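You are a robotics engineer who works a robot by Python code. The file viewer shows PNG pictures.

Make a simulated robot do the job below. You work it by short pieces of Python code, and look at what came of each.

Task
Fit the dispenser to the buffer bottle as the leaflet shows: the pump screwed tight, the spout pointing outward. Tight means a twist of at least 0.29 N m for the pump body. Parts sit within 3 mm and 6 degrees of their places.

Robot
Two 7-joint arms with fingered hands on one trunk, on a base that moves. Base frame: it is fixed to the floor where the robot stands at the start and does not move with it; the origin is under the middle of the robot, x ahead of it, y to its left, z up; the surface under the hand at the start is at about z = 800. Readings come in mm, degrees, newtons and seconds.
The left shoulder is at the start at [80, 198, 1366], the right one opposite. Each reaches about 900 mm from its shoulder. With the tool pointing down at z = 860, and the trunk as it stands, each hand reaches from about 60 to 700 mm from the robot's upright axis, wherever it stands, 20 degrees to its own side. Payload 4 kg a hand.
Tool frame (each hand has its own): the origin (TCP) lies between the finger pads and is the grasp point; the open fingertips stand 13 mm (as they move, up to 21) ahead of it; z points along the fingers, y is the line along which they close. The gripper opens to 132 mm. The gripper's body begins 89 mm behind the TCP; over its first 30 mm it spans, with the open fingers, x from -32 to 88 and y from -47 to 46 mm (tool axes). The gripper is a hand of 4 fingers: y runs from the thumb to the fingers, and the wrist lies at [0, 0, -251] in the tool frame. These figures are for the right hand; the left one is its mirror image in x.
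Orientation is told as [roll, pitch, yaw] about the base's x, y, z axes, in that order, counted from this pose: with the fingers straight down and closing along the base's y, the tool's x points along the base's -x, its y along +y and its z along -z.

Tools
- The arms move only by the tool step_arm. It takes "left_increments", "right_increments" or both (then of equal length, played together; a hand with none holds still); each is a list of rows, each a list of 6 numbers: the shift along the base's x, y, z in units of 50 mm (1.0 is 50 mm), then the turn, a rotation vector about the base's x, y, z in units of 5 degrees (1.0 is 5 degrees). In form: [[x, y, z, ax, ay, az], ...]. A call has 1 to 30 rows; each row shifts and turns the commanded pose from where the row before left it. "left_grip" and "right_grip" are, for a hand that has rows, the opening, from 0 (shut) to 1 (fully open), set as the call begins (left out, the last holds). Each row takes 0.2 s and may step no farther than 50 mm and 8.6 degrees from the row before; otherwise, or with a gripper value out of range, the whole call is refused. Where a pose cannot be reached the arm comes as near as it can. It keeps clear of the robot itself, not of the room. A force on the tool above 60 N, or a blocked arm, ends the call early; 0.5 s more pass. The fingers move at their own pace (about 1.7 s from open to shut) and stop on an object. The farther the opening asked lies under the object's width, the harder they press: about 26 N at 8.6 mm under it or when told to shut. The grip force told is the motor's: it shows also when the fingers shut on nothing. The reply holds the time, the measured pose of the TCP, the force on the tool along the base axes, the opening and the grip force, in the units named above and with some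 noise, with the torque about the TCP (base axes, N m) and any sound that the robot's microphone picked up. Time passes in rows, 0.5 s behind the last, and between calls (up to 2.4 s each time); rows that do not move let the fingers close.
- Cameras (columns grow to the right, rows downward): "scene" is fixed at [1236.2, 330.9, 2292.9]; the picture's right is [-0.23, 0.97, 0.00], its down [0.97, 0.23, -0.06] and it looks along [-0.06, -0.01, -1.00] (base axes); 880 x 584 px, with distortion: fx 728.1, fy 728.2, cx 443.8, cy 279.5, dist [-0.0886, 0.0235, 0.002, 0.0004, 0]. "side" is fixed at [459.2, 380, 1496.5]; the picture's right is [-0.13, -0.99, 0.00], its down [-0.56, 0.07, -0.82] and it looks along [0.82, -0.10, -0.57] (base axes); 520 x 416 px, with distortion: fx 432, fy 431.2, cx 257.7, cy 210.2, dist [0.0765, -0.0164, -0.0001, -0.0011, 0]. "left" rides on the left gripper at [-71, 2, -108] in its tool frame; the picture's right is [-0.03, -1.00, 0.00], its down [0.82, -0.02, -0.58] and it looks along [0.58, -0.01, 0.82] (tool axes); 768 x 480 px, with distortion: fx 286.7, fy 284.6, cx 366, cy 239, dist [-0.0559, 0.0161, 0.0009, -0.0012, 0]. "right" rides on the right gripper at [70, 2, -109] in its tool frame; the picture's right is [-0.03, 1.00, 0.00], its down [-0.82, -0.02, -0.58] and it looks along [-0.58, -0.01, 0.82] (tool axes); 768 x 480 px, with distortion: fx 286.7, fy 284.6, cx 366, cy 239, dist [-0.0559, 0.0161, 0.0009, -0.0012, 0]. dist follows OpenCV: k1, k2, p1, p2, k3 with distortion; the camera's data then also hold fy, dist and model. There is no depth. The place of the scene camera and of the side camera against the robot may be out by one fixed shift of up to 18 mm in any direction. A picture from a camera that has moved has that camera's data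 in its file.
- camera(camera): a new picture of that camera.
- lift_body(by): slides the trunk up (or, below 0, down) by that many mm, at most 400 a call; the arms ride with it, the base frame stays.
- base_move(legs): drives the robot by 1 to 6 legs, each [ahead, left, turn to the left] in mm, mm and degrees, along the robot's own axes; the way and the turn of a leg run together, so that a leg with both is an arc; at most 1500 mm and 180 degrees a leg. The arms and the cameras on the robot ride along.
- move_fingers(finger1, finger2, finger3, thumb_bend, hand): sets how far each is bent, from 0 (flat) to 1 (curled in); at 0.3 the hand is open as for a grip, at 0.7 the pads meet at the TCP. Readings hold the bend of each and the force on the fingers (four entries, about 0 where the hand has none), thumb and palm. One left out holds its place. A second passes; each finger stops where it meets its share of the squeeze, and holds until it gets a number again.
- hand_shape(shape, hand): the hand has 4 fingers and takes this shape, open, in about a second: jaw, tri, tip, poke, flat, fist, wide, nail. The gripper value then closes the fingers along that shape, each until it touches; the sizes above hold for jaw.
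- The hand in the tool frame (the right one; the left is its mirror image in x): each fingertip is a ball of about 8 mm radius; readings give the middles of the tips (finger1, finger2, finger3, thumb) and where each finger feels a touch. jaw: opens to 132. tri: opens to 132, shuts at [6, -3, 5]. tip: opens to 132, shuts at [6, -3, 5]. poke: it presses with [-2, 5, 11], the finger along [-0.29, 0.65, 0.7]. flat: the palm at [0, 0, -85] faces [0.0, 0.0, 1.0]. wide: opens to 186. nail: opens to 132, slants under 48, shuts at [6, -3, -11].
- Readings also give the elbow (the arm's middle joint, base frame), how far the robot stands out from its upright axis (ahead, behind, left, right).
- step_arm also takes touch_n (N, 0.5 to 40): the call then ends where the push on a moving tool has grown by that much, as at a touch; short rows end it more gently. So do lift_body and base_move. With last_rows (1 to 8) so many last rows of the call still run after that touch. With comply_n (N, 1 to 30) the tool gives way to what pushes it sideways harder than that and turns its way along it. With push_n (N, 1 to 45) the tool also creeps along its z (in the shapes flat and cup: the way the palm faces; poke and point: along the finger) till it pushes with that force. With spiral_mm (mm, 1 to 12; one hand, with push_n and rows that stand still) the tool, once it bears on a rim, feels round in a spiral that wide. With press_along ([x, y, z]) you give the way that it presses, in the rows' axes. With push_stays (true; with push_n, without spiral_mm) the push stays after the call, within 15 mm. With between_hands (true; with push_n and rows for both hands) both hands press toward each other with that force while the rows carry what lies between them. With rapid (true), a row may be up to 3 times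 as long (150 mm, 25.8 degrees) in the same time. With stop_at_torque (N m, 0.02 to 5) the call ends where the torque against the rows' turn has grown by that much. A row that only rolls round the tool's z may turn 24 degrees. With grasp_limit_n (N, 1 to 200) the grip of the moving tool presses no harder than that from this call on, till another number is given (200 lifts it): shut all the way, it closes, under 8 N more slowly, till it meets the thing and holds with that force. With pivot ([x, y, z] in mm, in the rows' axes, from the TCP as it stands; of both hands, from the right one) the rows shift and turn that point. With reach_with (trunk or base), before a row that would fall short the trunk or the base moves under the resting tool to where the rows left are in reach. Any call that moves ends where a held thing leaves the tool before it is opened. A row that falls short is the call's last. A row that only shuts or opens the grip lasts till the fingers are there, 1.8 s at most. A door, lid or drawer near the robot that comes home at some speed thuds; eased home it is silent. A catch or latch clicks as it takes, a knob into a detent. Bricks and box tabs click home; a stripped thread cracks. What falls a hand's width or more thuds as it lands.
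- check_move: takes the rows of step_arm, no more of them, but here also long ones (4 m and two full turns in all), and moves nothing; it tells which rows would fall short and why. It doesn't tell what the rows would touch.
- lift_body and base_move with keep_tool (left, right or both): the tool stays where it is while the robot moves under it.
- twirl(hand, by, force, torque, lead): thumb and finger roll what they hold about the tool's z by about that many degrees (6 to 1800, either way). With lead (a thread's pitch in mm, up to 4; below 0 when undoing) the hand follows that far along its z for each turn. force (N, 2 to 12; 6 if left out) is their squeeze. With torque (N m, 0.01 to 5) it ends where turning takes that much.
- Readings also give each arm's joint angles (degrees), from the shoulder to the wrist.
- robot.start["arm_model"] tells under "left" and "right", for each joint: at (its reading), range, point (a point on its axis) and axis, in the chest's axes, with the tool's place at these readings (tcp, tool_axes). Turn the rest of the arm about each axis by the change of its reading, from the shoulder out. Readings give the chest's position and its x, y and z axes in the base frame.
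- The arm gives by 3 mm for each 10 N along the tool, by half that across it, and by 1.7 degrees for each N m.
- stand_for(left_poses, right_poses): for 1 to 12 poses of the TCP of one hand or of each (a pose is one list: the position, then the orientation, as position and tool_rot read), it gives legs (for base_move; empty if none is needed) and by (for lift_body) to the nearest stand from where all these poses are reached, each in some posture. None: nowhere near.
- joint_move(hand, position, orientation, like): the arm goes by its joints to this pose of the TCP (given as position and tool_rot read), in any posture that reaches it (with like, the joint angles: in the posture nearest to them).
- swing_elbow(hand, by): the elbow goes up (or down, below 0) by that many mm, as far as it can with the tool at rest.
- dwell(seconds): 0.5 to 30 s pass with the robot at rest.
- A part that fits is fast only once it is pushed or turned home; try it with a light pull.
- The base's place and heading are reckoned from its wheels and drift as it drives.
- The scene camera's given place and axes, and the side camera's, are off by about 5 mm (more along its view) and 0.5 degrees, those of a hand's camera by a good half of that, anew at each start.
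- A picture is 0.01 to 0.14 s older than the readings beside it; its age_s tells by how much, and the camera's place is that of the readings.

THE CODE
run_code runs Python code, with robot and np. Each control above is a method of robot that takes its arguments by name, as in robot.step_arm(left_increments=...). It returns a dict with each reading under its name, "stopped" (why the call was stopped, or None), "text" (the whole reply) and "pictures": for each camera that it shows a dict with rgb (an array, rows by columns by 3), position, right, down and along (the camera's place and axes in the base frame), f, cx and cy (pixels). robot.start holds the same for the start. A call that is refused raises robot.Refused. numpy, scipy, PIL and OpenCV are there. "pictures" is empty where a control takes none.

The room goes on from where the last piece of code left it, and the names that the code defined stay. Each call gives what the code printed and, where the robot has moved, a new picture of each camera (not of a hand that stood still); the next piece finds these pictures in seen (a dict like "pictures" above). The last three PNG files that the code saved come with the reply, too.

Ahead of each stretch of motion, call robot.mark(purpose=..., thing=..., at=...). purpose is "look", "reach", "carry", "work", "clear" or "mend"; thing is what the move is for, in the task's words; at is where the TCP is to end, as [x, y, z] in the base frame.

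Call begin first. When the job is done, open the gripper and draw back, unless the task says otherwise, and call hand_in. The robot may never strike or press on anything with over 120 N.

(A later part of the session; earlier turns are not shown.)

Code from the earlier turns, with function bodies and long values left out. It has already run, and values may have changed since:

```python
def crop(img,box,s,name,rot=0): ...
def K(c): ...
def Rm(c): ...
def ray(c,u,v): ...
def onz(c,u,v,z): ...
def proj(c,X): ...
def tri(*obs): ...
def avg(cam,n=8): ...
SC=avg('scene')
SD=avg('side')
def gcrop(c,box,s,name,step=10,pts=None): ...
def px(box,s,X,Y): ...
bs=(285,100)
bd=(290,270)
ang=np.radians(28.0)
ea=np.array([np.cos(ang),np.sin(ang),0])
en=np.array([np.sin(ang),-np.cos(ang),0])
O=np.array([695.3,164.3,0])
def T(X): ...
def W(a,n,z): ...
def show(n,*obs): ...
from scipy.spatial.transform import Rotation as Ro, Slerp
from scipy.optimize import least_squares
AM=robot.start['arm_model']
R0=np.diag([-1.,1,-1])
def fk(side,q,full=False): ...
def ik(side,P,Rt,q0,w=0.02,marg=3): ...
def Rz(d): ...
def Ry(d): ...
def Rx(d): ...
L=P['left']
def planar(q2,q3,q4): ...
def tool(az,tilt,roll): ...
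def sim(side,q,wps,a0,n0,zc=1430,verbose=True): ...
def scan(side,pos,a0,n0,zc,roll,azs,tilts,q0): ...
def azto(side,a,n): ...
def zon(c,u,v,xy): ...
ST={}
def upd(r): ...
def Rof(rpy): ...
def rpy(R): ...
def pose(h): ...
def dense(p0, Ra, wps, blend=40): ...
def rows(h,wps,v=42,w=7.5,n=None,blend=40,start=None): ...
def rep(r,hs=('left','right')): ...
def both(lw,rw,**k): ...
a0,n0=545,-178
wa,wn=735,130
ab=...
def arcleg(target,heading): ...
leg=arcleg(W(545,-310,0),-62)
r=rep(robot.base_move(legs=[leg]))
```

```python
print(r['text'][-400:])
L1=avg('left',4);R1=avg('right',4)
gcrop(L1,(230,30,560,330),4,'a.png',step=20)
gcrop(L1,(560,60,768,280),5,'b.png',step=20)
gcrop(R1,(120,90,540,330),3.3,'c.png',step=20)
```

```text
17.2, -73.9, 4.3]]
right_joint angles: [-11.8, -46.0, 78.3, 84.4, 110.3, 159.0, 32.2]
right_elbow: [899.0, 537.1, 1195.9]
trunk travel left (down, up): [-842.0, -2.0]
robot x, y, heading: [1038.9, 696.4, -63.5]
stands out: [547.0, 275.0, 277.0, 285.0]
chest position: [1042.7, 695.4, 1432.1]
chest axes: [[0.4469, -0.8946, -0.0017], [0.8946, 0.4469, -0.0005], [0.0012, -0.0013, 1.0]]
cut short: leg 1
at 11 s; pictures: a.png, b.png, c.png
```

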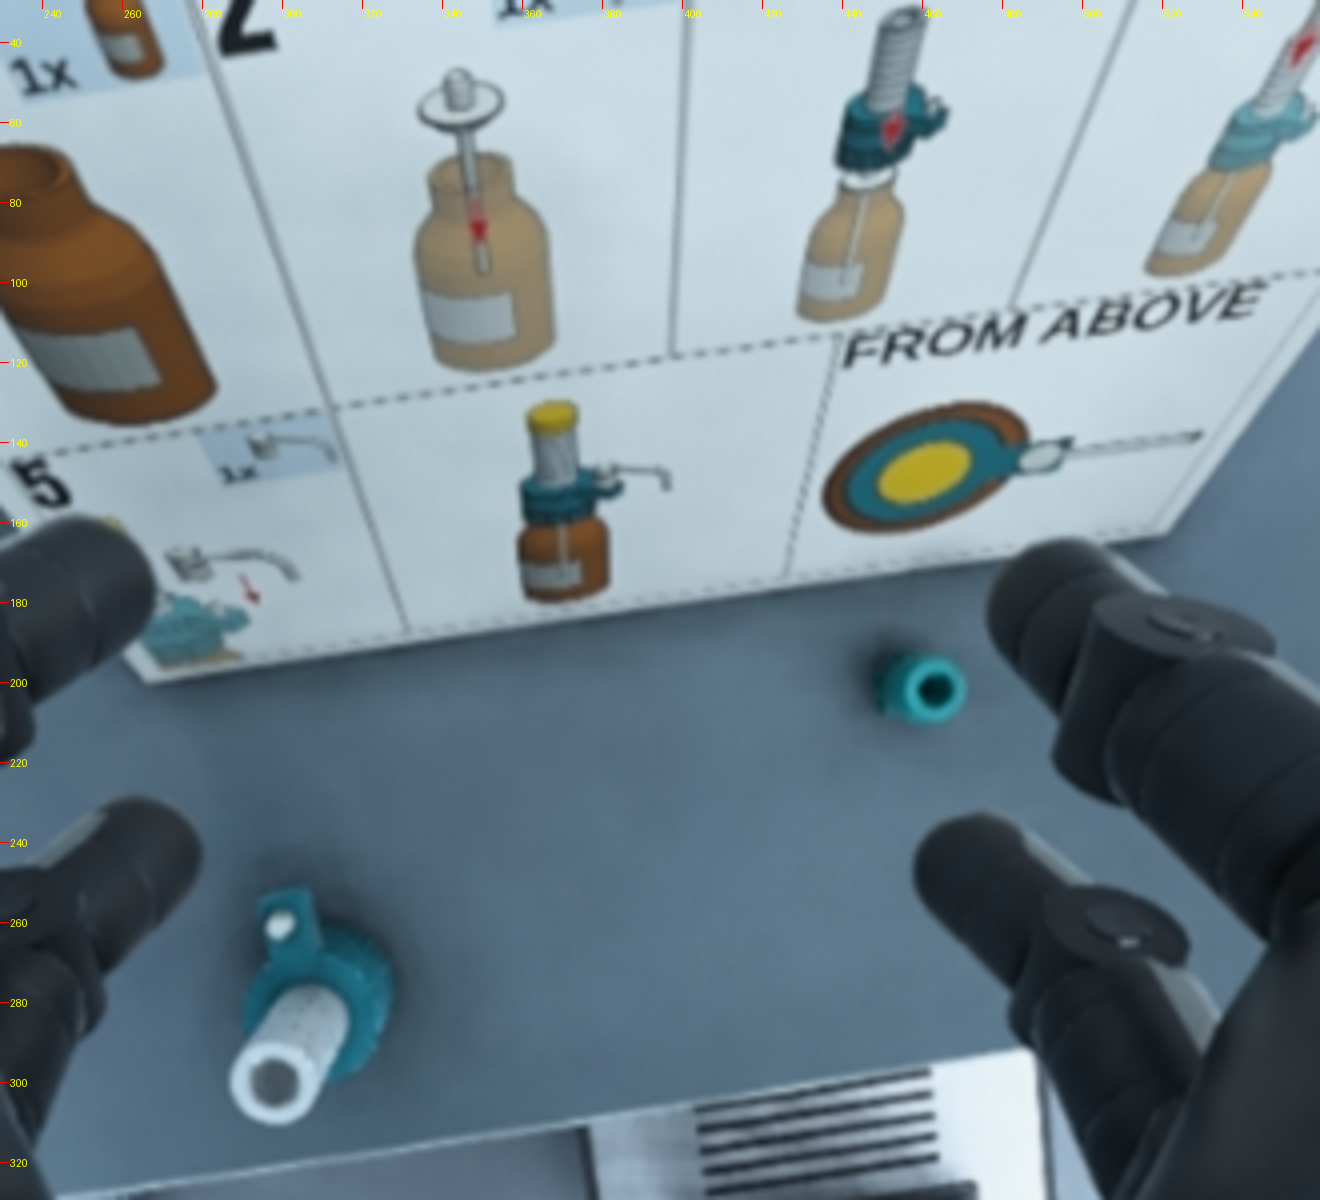

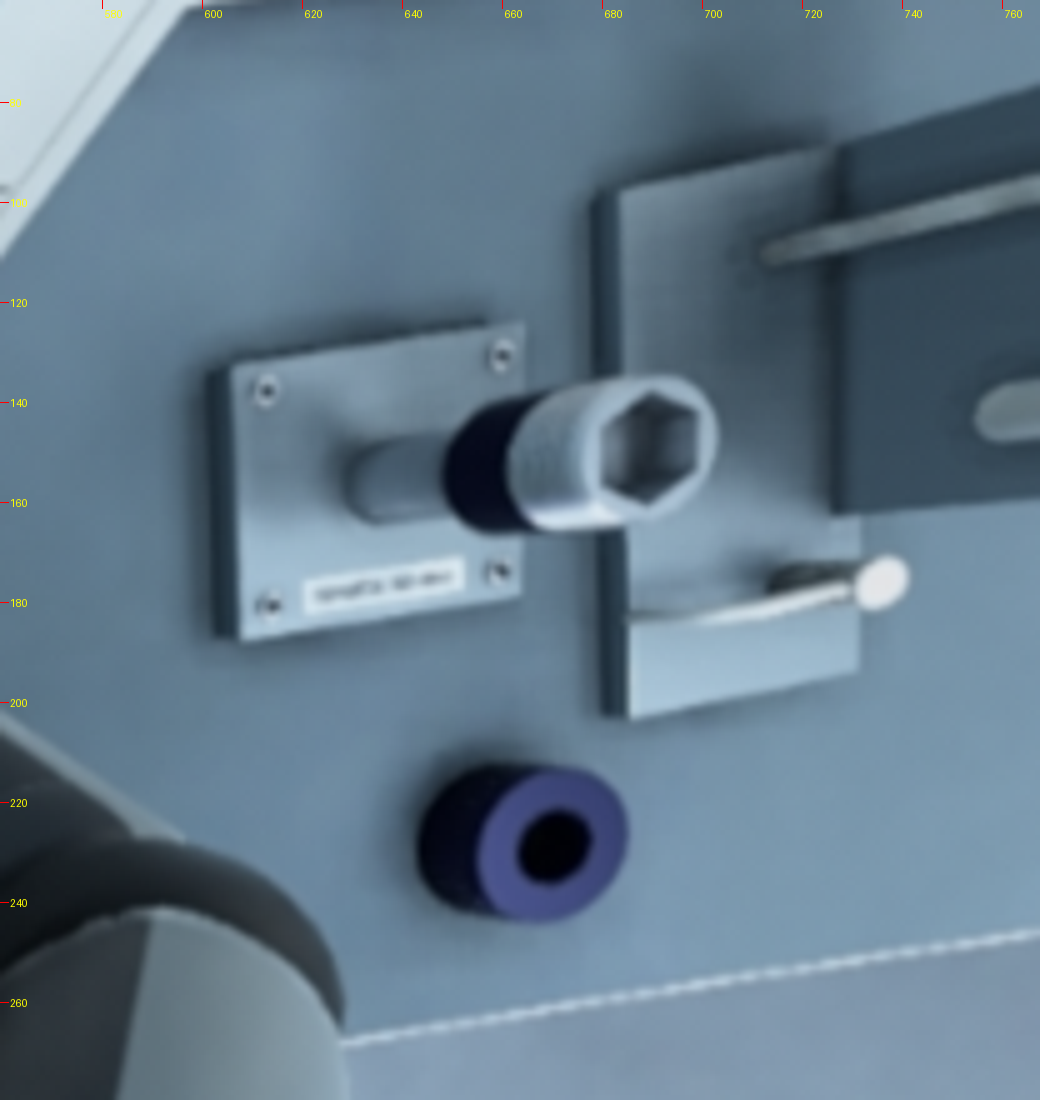

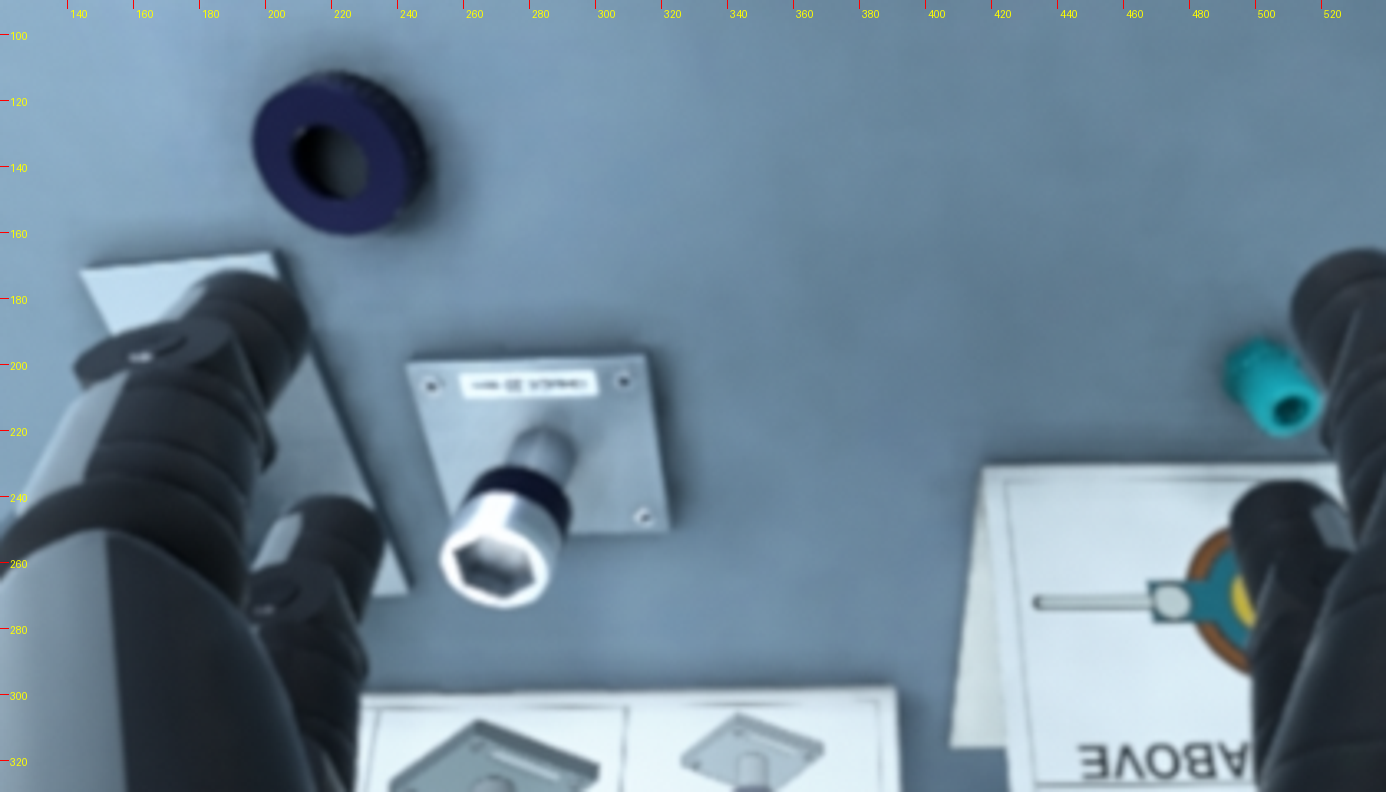

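```python
A_=lambda X,Y:(L1,*px((230,30),4,X,Y)); B_=lambda X,Y:(L1,*px((560,60),5,X,Y)); C_=lambda X,Y:(R1,*px((120,90),3.3,X,Y))
obs=dict(
 teal=([A_(936,689),C_(1291,408)],(592.7,168.4,841.8)),
 leafn=([A_(1166,535),C_(982,467)],(481,217.2,804.9)),
 chuck=([B_(651,448),C_(495,563)],(287,199.3,892.2)),
 cp=([B_(241,641),C_(645,355)],(335.9,154.1,812.5)),
 cp2=([B_(521,595),C_(406,361)],(237.5,155.6,812)),
 ring=([B_(554,846),C_(330,161)],(236.2,69.4,821.9)),
 ra=([B_(630,719),C_(271,253)],(195.1,106.8,809.9)),
 rb=([B_(859,669),C_(79,270)],(116.3,110.9,810.8)),
 peg=([A_(280,926),(R1,749,183)],(854.2,119.6,861.1)),
 leaff=([A_(146,684),(R1,690,230)],(902.6,219.5,808.2)))
Xs=[];Ms=[]
for n,(o,mp) in obs.items():
    X,res=tri(*o);print(n,T(X),res,'map',mp,'diff',T(X)-mp);Xs.append(T(X));Ms.append(mp)
print('robot',T([*ST['robot x, y, heading'][:2],0]))
print('pump top', T(onz(*A_(275,1082),912)))
for u,v in ((10,80),(200,70),(400,62),(600,59),(760,56)): print(T(onz(R1,u,v,800)))
```

```text
teal [588.4 176.8 834.7] [1.3, 1.3] map (592.7, 168.4, 841.8) diff [-4.3  8.4 -7.1]
leafn [473.9 220.6 801.6] [0.7, 0.7] map (481, 217.2, 804.9) diff [-7.1  3.4 -3.3]
chuck [279.7 201.1 883.5] [2.4, 2.4] map (287, 199.3, 892.2) diff [-7.3  1.8 -8.7]
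cp [332.2 155.8 806.9] [2.0, 2.0] map (335.9, 154.1, 812.5) diff [-3.7  1.7 -5.6]
cp2 [231.1 154.5 804.6] [2.6, 2.6] map (237.5, 155.6, 812) diff [-6.4 -1.1 -7.4]
ring [233.6  68.3 818. ] [3.1, 3.1] map (236.2, 69.4, 821.9) diff [-2.6 -1.1 -3.9]
ra [191.3 104.8 804.3] [2.7, 2.7] map (195.1, 106.8, 809.9) diff [-3.8 -2.  -5.6]
rb [107.1 107.8 800.8] [2.9, 2.9] map (116.3, 110.9, 810.8) diff [ -9.2  -3.1 -10. ]
peg [849.2 134.5 856.8] [0.7, 0.7] map (854.2, 119.6, 861.1) diff [-5.  14.9 -4.3]
leaff [893.4 234.3 806.4] [1.3, 1.3] map (902.6, 219.5, 808.2) diff [-9.2 14.8 -1.8]
robot [ 553.2 -308.5    0. ]
pump top [847.5  94.4 912. ]
[ 13.1  -8.  800. ]
[229.9  -3.9 800. ]
[446.5   1.6 800. ]
[662.8   5.7 800. ]
[832.1  12.1 800. ]
at 11 s; pictures: none, as the robot has not moved
```

```python
Xw=np.array([W(*x) for x in Xs]);Mm=np.array(Ms)
def f(p):
    a=np.radians(p[0]);e1=np.array([np.cos(a),np.sin(a)]);e2=np.array([np.sin(a),-np.cos(a)])
    return (p[1:3]+Mm[:,:1]*e1+Mm[:,1:2]*e2-Xw[:,:2]).ravel()
s=least_squares(f,[28,695,164]);print(s.x,np.abs(s.fun).max())
def setframe(a,ox,oy):
    global ang,ea,en,O,HD
    ang=np.radians(a);ea=np.array([np.cos(ang),np.sin(ang),0]);en=np.array([np.sin(ang),-np.cos(ang),0]);O=np.array([ox,oy,0.]);HD=a-90
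setframe(*s.x)
def TR(az,tilt,roll): return Rz(HD)@tool(az,tilt,roll)
print('robot in map',T([*ST['robot x, y, heading'][:2],0]),HD)
leg=arcleg(W(545,-178,0),ST['robot x, y, heading'][2]);print(leg)
robot.mark(purpose='reach',thing='buffer bottle',at=W(740,330,1140).round().tolist())
r=rep(robot.base_move(legs=[leg]))
print(T([*ST['robot x, y, heading'][:2],0]),T(pose('left')[0]),T(pose('right')[0]))
```

```text
[ 26.6 690.5 168.9] 3.6453708481105878
robot in map [ 547.9 -315.4    0. ] -63.375413561604276
[np.float64(137.38392922383085), np.float64(-2.5670501895389286), 0.0]
t 12.7 stopped: None
left [1504.2, 204.7, 1143.3] [-0.1, -25.0, -73.4] F [-0.2, 0.1, 0.0] M [-0.02, 0.0, 0.03] gap 90.6 gf 0.1 q [3.2, -23.1, 67.7, 90.0, 61.4, -141.9, 135.5]
right [1140.9, 181.9, 1045.8] [0.0, 0.2, -63.5] F [0.3, 0.5, -0.1] M [-0.02, 0.04, -0.01] gap 132.0 gf 0.0 q [-11.8, -45.9, 78.3, 84.3, 110.3, 159.0, 32.1]
trunk travel left (down, up): [-842.0, -2.0] | robot x, y, heading: [1100.0, 574.5, -63.6] | chest position: [1103.1, 568.4, 1433.4]
[ 547.9 -179.     0. ] [ 743.5  332.7 1143.3] [ 408.5  190.3 1045.8]
at 13 s; pictures: scene, right, left, side
```

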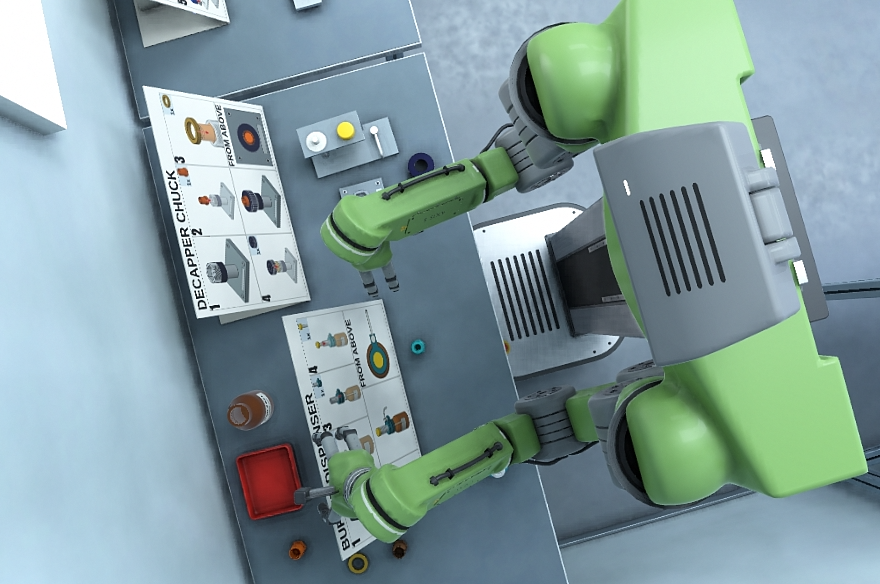

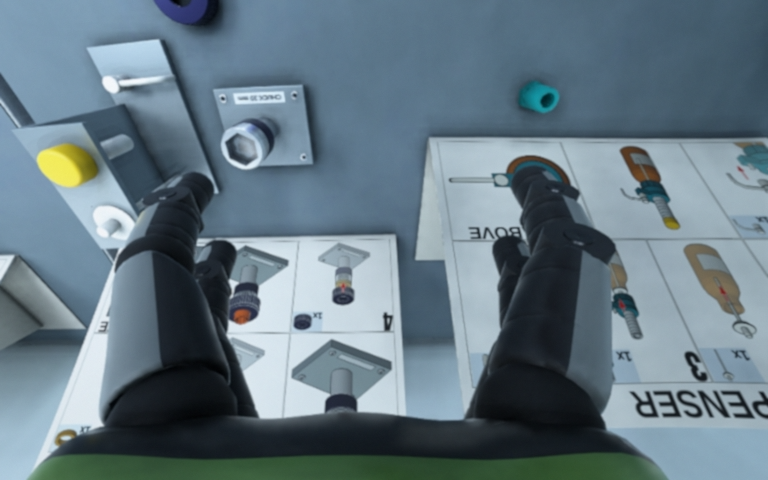

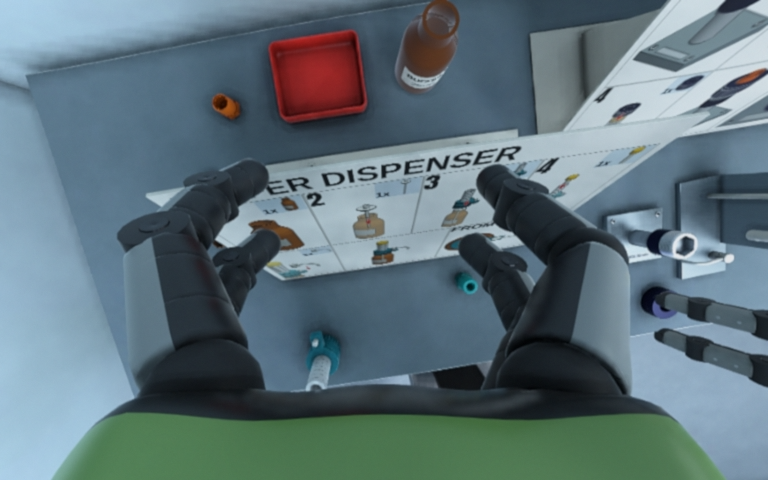

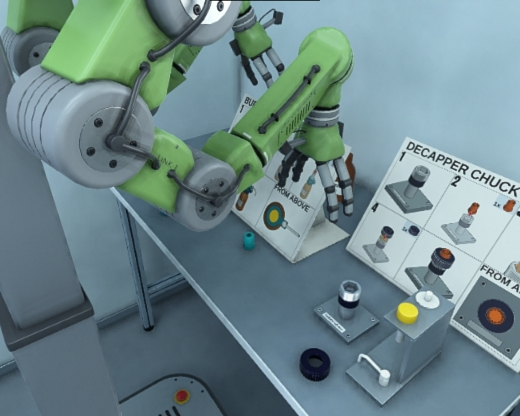

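```python
a0,n0=548,-179
L2=avg('left',6);R2=avg('right',6)
gcrop(L2,(370,0,490,110),9,'a.png')
gcrop(R2,(0,30,230,280),4.5,'b.png',step=20)
gcrop(R2,(420,130,768,350),4,'c.png',step=20)
```

```text
at 13 s; pictures: a.png, b.png, c.png
```

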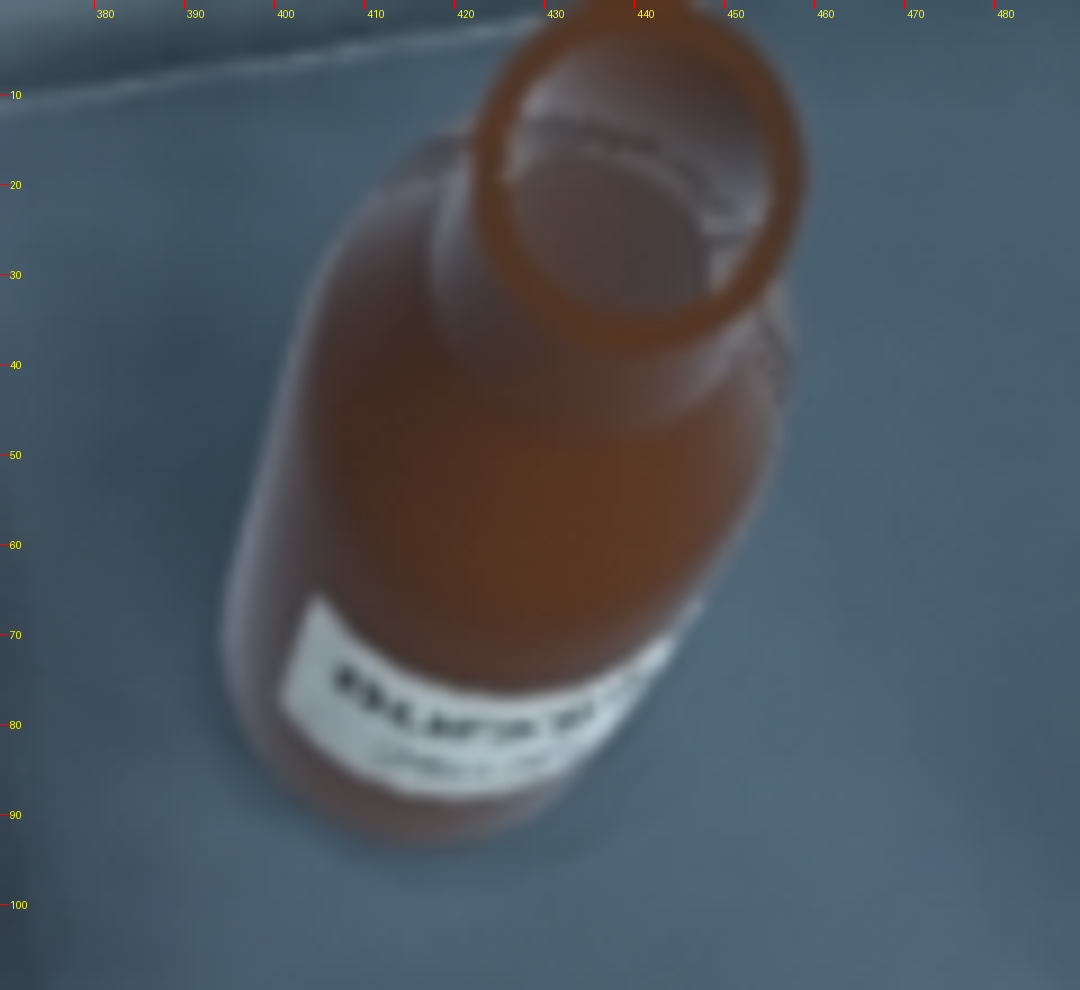

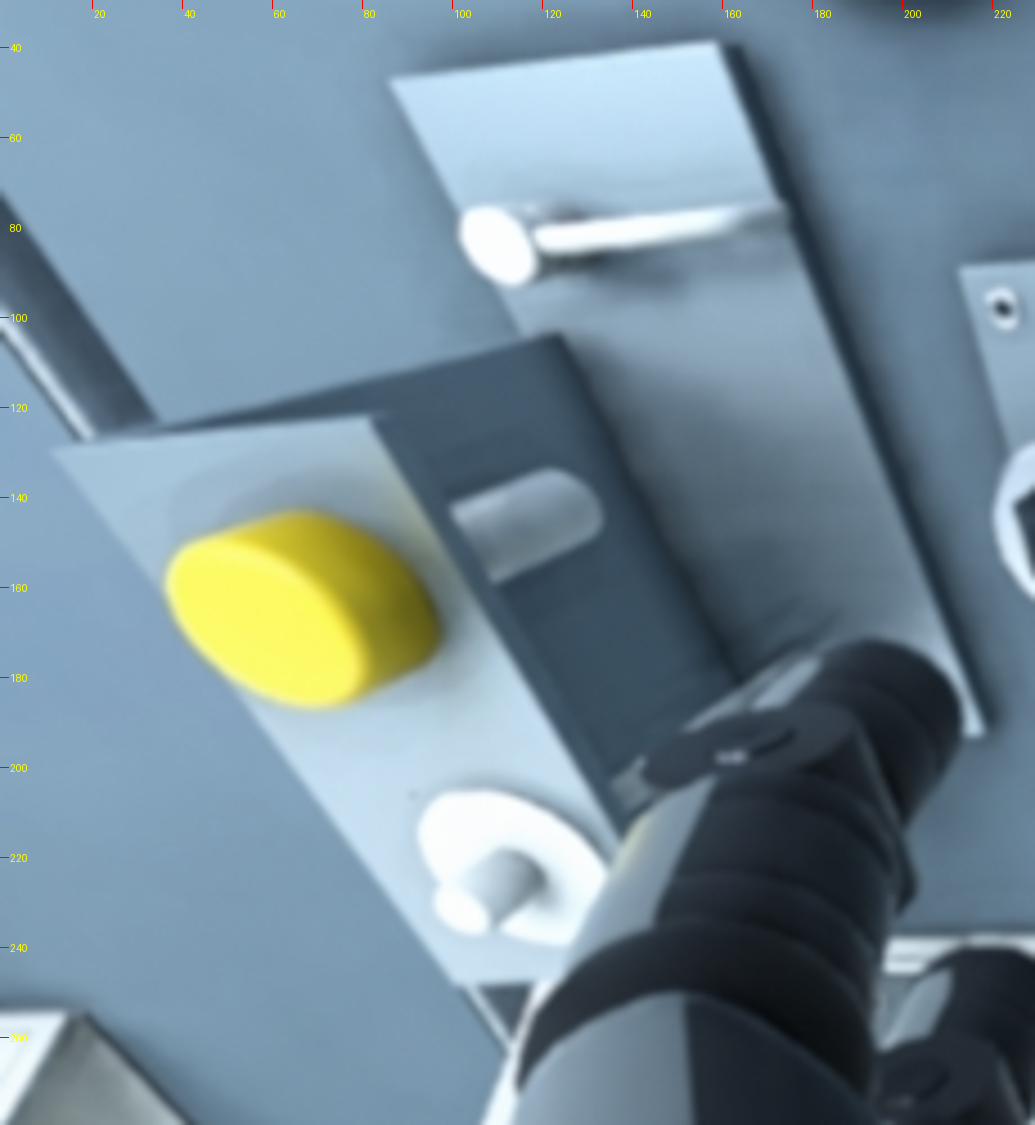

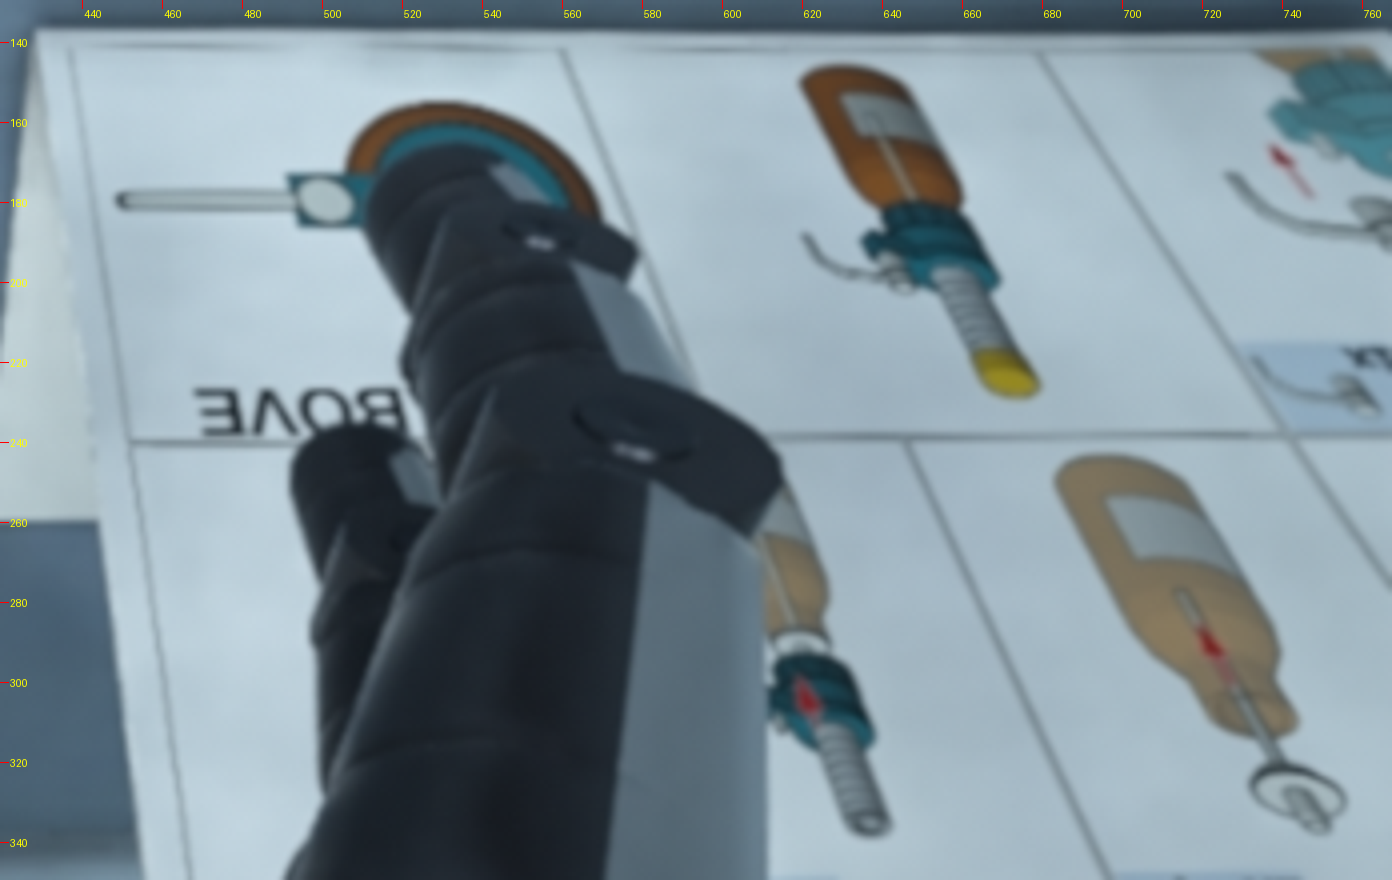

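```python
print('neck',T(onz(L2,*px((370,0),9,640,175),932)),'tube top',T(onz(R2,*px((0,30),4.5,462,908),942)),'knob',T(onz(R2,*px((0,30),4.5,265,622),942)))
ab=azto('left',627,523);print(ab)
lw=[(W(670,470,1125),TR(ab,21,0)),(W(627,523,1075),None),(W(627,523,1020),None)]
rw=[(W(163,250,1015),TR(0,0,0))]
l,rr=both(lw,rw);print(len(l))
print(robot.check_move(left_increments=l,right_increments=rr)['text'])
robot.mark(purpose='reach',thing='buffer bottle (left hand), dip tube (right hand)',at=W(627,523,1020).round().tolist())
r=upd(robot.hand_shape(shape='tip',hand='right'));print(r['right_fingertips'],r['right_bend'])
r=rep(robot.step_arm(left_increments=l,right_increments=rr,right_grip=0.3));print(r['right_fingertips'],r['right_bend'])
print(T(pose('left')[0]),T(pose('right')[0]))
```

```text
neck [629.7 521.7 932. ] tube top [165.8 252.7 942. ] knob [164.5 191.4 942. ]
-10.830852265253979
8
every row is in reach
left fingertips at the last pose, as now bent (base frame): [[1541.0, -20.0, 1023.0], [1532.0, 13.0, 1010.0], [1428.0, -17.0, 1010.0], [1437.0, -50.0, 1022.0]]
right fingertips at the last pose, as now bent (base frame): [[1004.0, 72.0, 1011.0], [1020.0, 40.0, 1011.0], [888.0, -27.0, 1011.0], [872.0, 6.0, 1011.0]]
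[[17.3, 73.9, 4.6], [-17.6, 74.2, 4.9], [-18.2, -74.2, 5.3], [17.2, -73.9, 4.3]] [0.3, 0.3, 0.3, 0.3]
t 16.6 stopped: None
left [1484.1, -16.5, 1021.3] [-0.1, -21.1, -73.9] F [0.1, 0.3, 0.2] M [-0.04, 0.02, 0.03] gap 90.6 gf 0.0 q [-10.7, 24.9, 31.4, 48.0, 30.8, -100.0, 121.1]
right [945.2, 24.3, 1017.9] [0.1, 0.1, -63.5] F [-1.1, -0.4, -0.2] M [-0.01, 0.01, -0.04] gap 38.5 gf 0.1 q [28.8, -21.5, 70.8, 62.0, 122.5, 144.7, 3.7]
left joints allow a turn about the tool's z of: [290.0, -50.0] | right joints allow a turn about the tool's z of: [180.0, -190.0] | trunk travel left (down, up): [-842.0, -2.0] | robot x, y, heading: [1099.9, 574.6, -63.6] | chest position: [1101.7, 568.2, 1431.5]
[[17.8, 27.9, 5.7], [-17.9, 27.6, 4.6], [-18.4, -26.7, 5.3], [18.2, -27.6, 4.6]] [0.58, 0.58, 0.58, 0.58]
[ 626.4  521.4 1021.3] [ 162.9  243.5 1017.9]
at 17 s; pictures: scene, right, left, side
```

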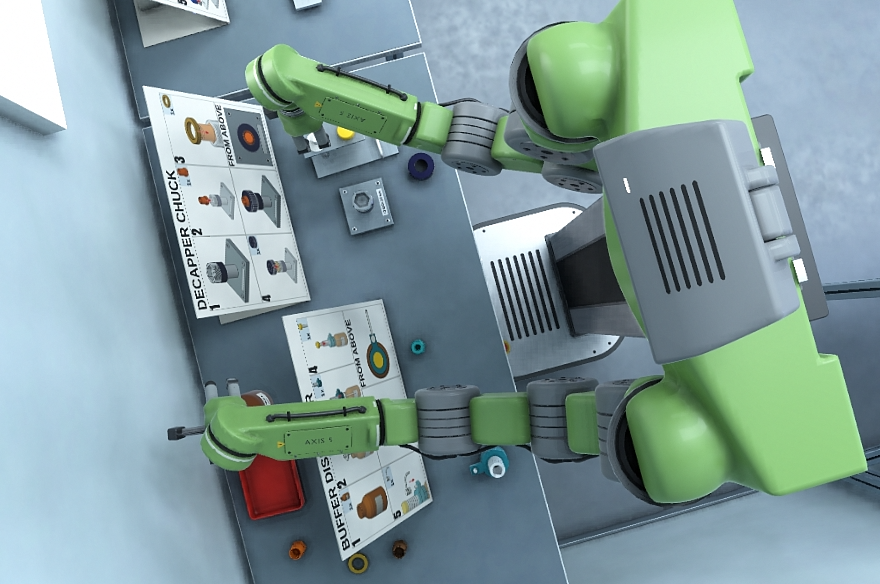

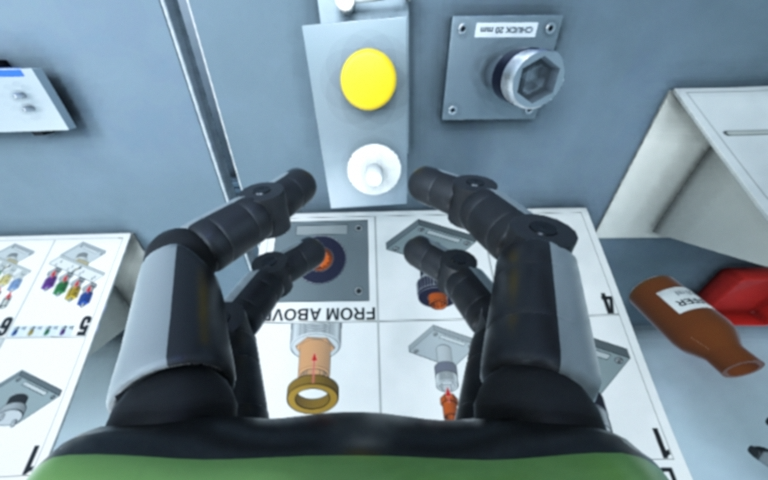

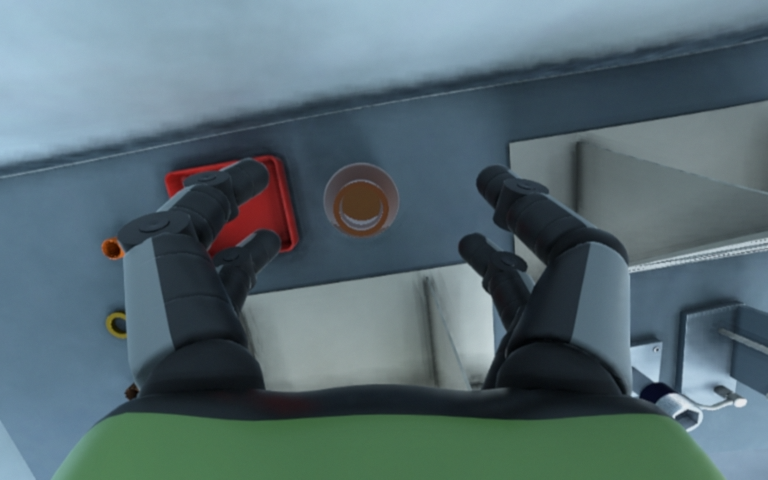

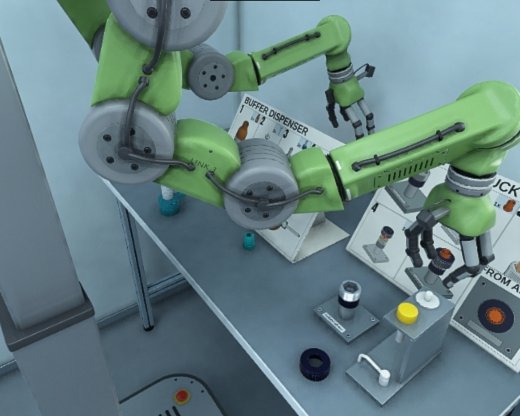

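```python
L3=avg('left',8);R3=avg('right',8)
gcrop(L3,(310,150,410,250),10,'a.png')
gcrop(R3,(290,0,450,220),5.5,'b.png')
gcrop(R3,(620,260,768,390),7,'c.png')
```

```text
at 17 s; pictures: a.png, b.png, c.png
```

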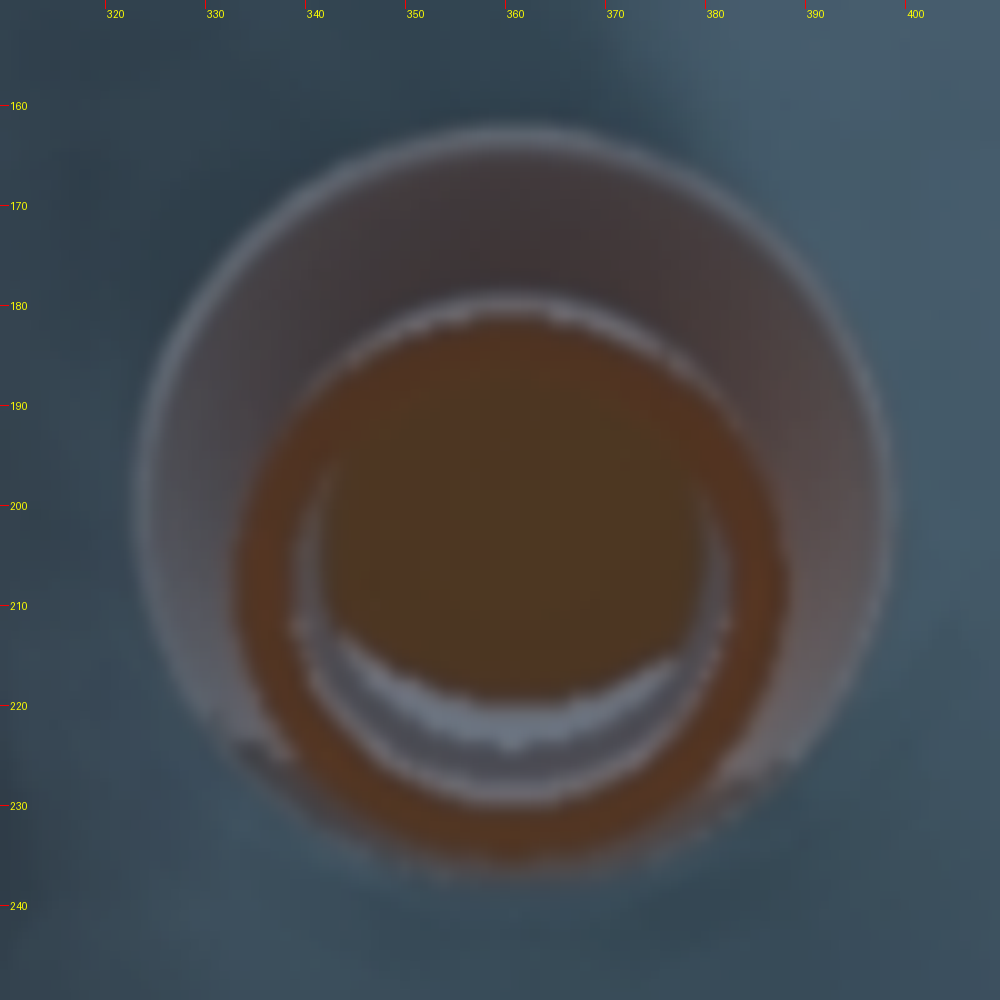

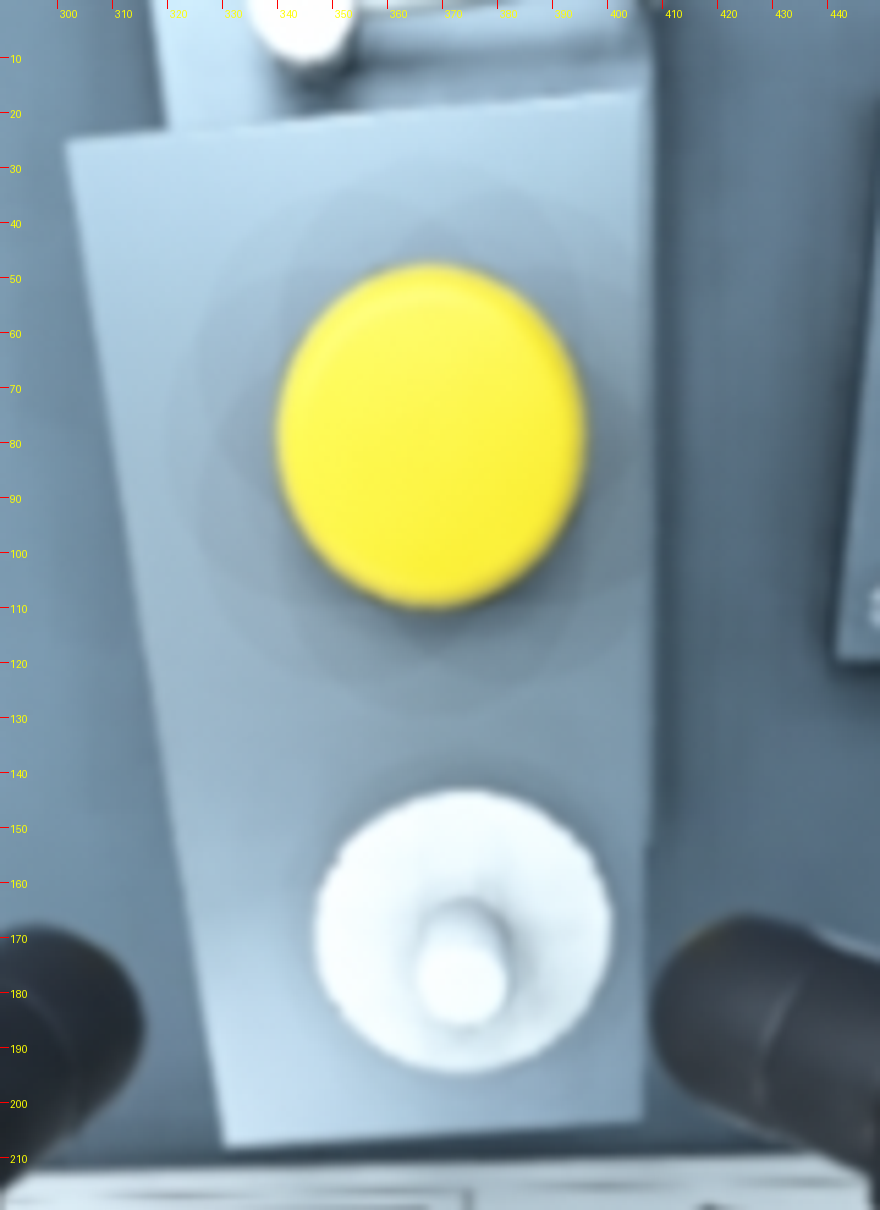

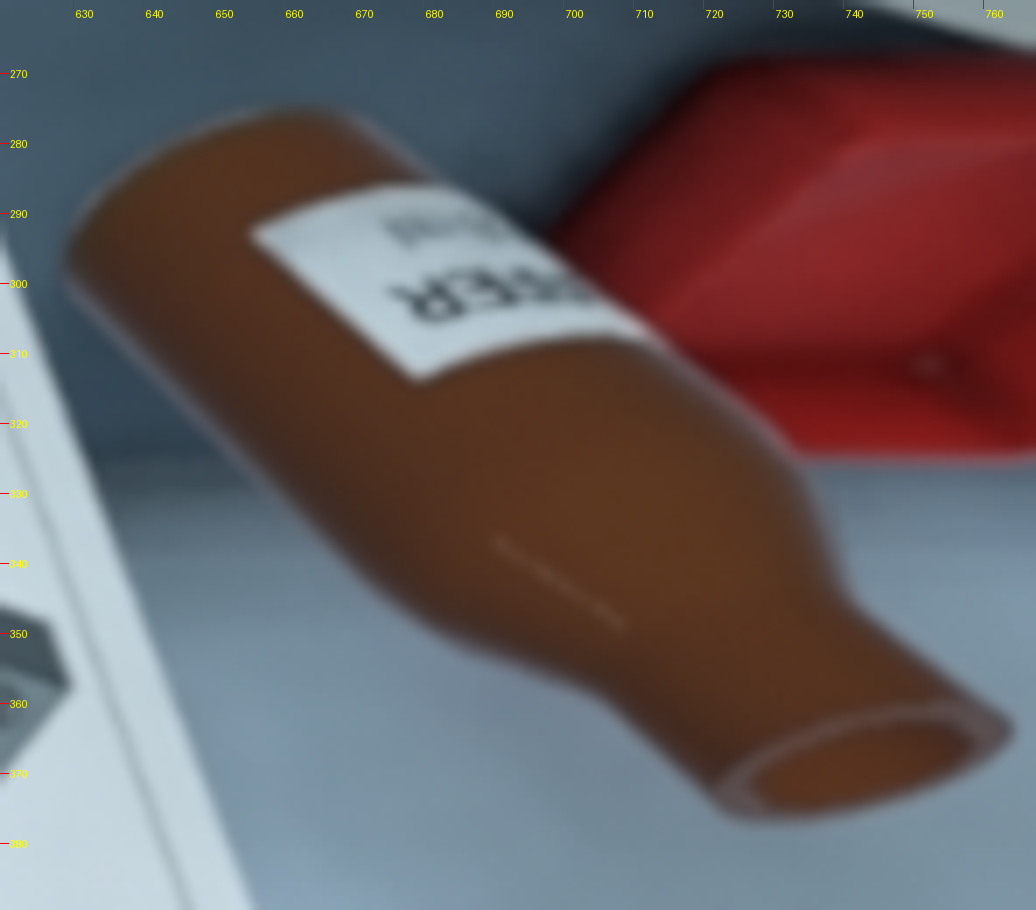

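```python
o2=(L2,*px((370,0),9,640,175));o3=(L3,*px((310,150),10,511,585));o4=(R3,*px((620,260),7,865,763))
show('rim L2L3',o2,o3);show('rim L3R3',o3,o4);show('rim all',o2,o3,o4)
show('stub',(R2,*px((0,30),4.5,462,908)),(R3,*px((290,0),5.5,462,984)))
show('knob',(R2,*px((0,30),4.5,265,622)),(R3,*px((290,0),5.5,430,436)))
show('corner',(R2,*px((0,30),4.5,52,450)),(R3,*px((290,0),5.5,65,142)))
show('corner2',(R2,*px((0,30),4.5,455,984)),(R3,*px((290,0),5.5,224,1148)))
def sphere_outline(c,X,r,n=40):
    d=X-c['position'];D=np.linalg.norm(d);d=d/D;u=np.cross(d,[0.3,0.5,0.81]);u/=np.linalg.norm(u);v=np.cross(d,u)
    t=np.linspace(0,2*np.pi,n,endpoint=False)[:,None];rr=r*np.sqrt(1-(r/D)**2)
    return proj(c,X-d*r*r/D+rr*(np.cos(t)*u+np.sin(t)*v))
def circ(c,X,r,n=40,R=np.eye(3)):
    t=np.linspace(0,2*np.pi,n,endpoint=False);return proj(c,np.array(X)+(R@np.array([r*np.cos(t),r*np.sin(t),0*t])).T)
def raw(cam,n=8):
    rs=[robot.camera(camera=cam) for i in range(n)];return rs
rs=raw('right',2);print(rs[0].keys());print(rs[0]['text'][:300]);print([ (x['pictures']['right']['position'],x['pictures']['right']['along']*1000) for x in rs])
for h,c,nm,box in (('right',R3,'a.png',(240,150,500,290)),('left',L3,'b.png',(200,140,560,290))):
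    p,R=pose(h);print(h,'cam in tool',R.T@(c['position']-p),(R.T@Rm(c).T).T.round(4)*1000)
    tips=np.array(ST[h+'_fingertips']);print(tips)
    pts=np.vstack([sphere_outline(c,p+R@t,8) for t in tips])
    cc=dict(c);cc['rgb']=(255*(c['rgb']/255.)**0.7).astype(np.uint8)
    gcrop(cc,box,5 if h=='right' else 4,nm,pts=pts)
```

```text
rim L2L3 [1487.1  -13.3  935.2] [0.3, 0.3] table [630.4 519.9 935.2]
rim L3R3 [1486.9  -13.3  938.8] [0.5, 0.5] table [630.3 519.9 938.8]
rim all [1487.3  -12.9  938. ] [1.1, 0.9, 0.7] table [630.9 519.6 938. ]
stub [952.7  18.2 943. ] [0.2, 0.2] table [166.9 252.3 943. ]
knob [923.3  71.4 942. ] [0.1, 0.1] table [164.5 191.5 942. ]
corner [878.2  78.9 924.7] [0.4, 0.4] table [127.5 164.6 924.7]
corner2 [936.2 -25.8 925.2] [0.3, 0.3] table [132.4 284.3 925.2]
dict_keys(['stopped', 'text', 'taken', 'pictures'])
taken
[(array([ 915.2,   86.5, 1125.6]), array([ 243.7, -522. , -817.4])), (array([ 915.2,   86.5, 1125.6]), array([ 243.7, -522. , -817.4]))]
right cam in tool [  69.2    1.1 -107.6] [[ -25.7  999.6    1.7]
 [-816.2  -20.  -577.5]
 [-577.3  -16.2  816.4]]
[[ 17.8  27.9   5.7]
 [-17.9  27.6   4.6]
 [-18.4 -26.7   5.3]
 [ 18.2 -27.6   4.6]]
left cam in tool [ -71.1    2.1 -108.1] [[ -24.9 -999.7    0.1]
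 [ 816.2  -20.3 -577.6]
 [ 577.4  -14.3  816.3]]
[[-17.7  54.1   5.3]
 [ 18.3  54.6   4.9]
 [ 17.9 -54.3   5.5]
 [-18.  -55.1   5.7]]
at 17 s; pictures: a.png, b.png
```

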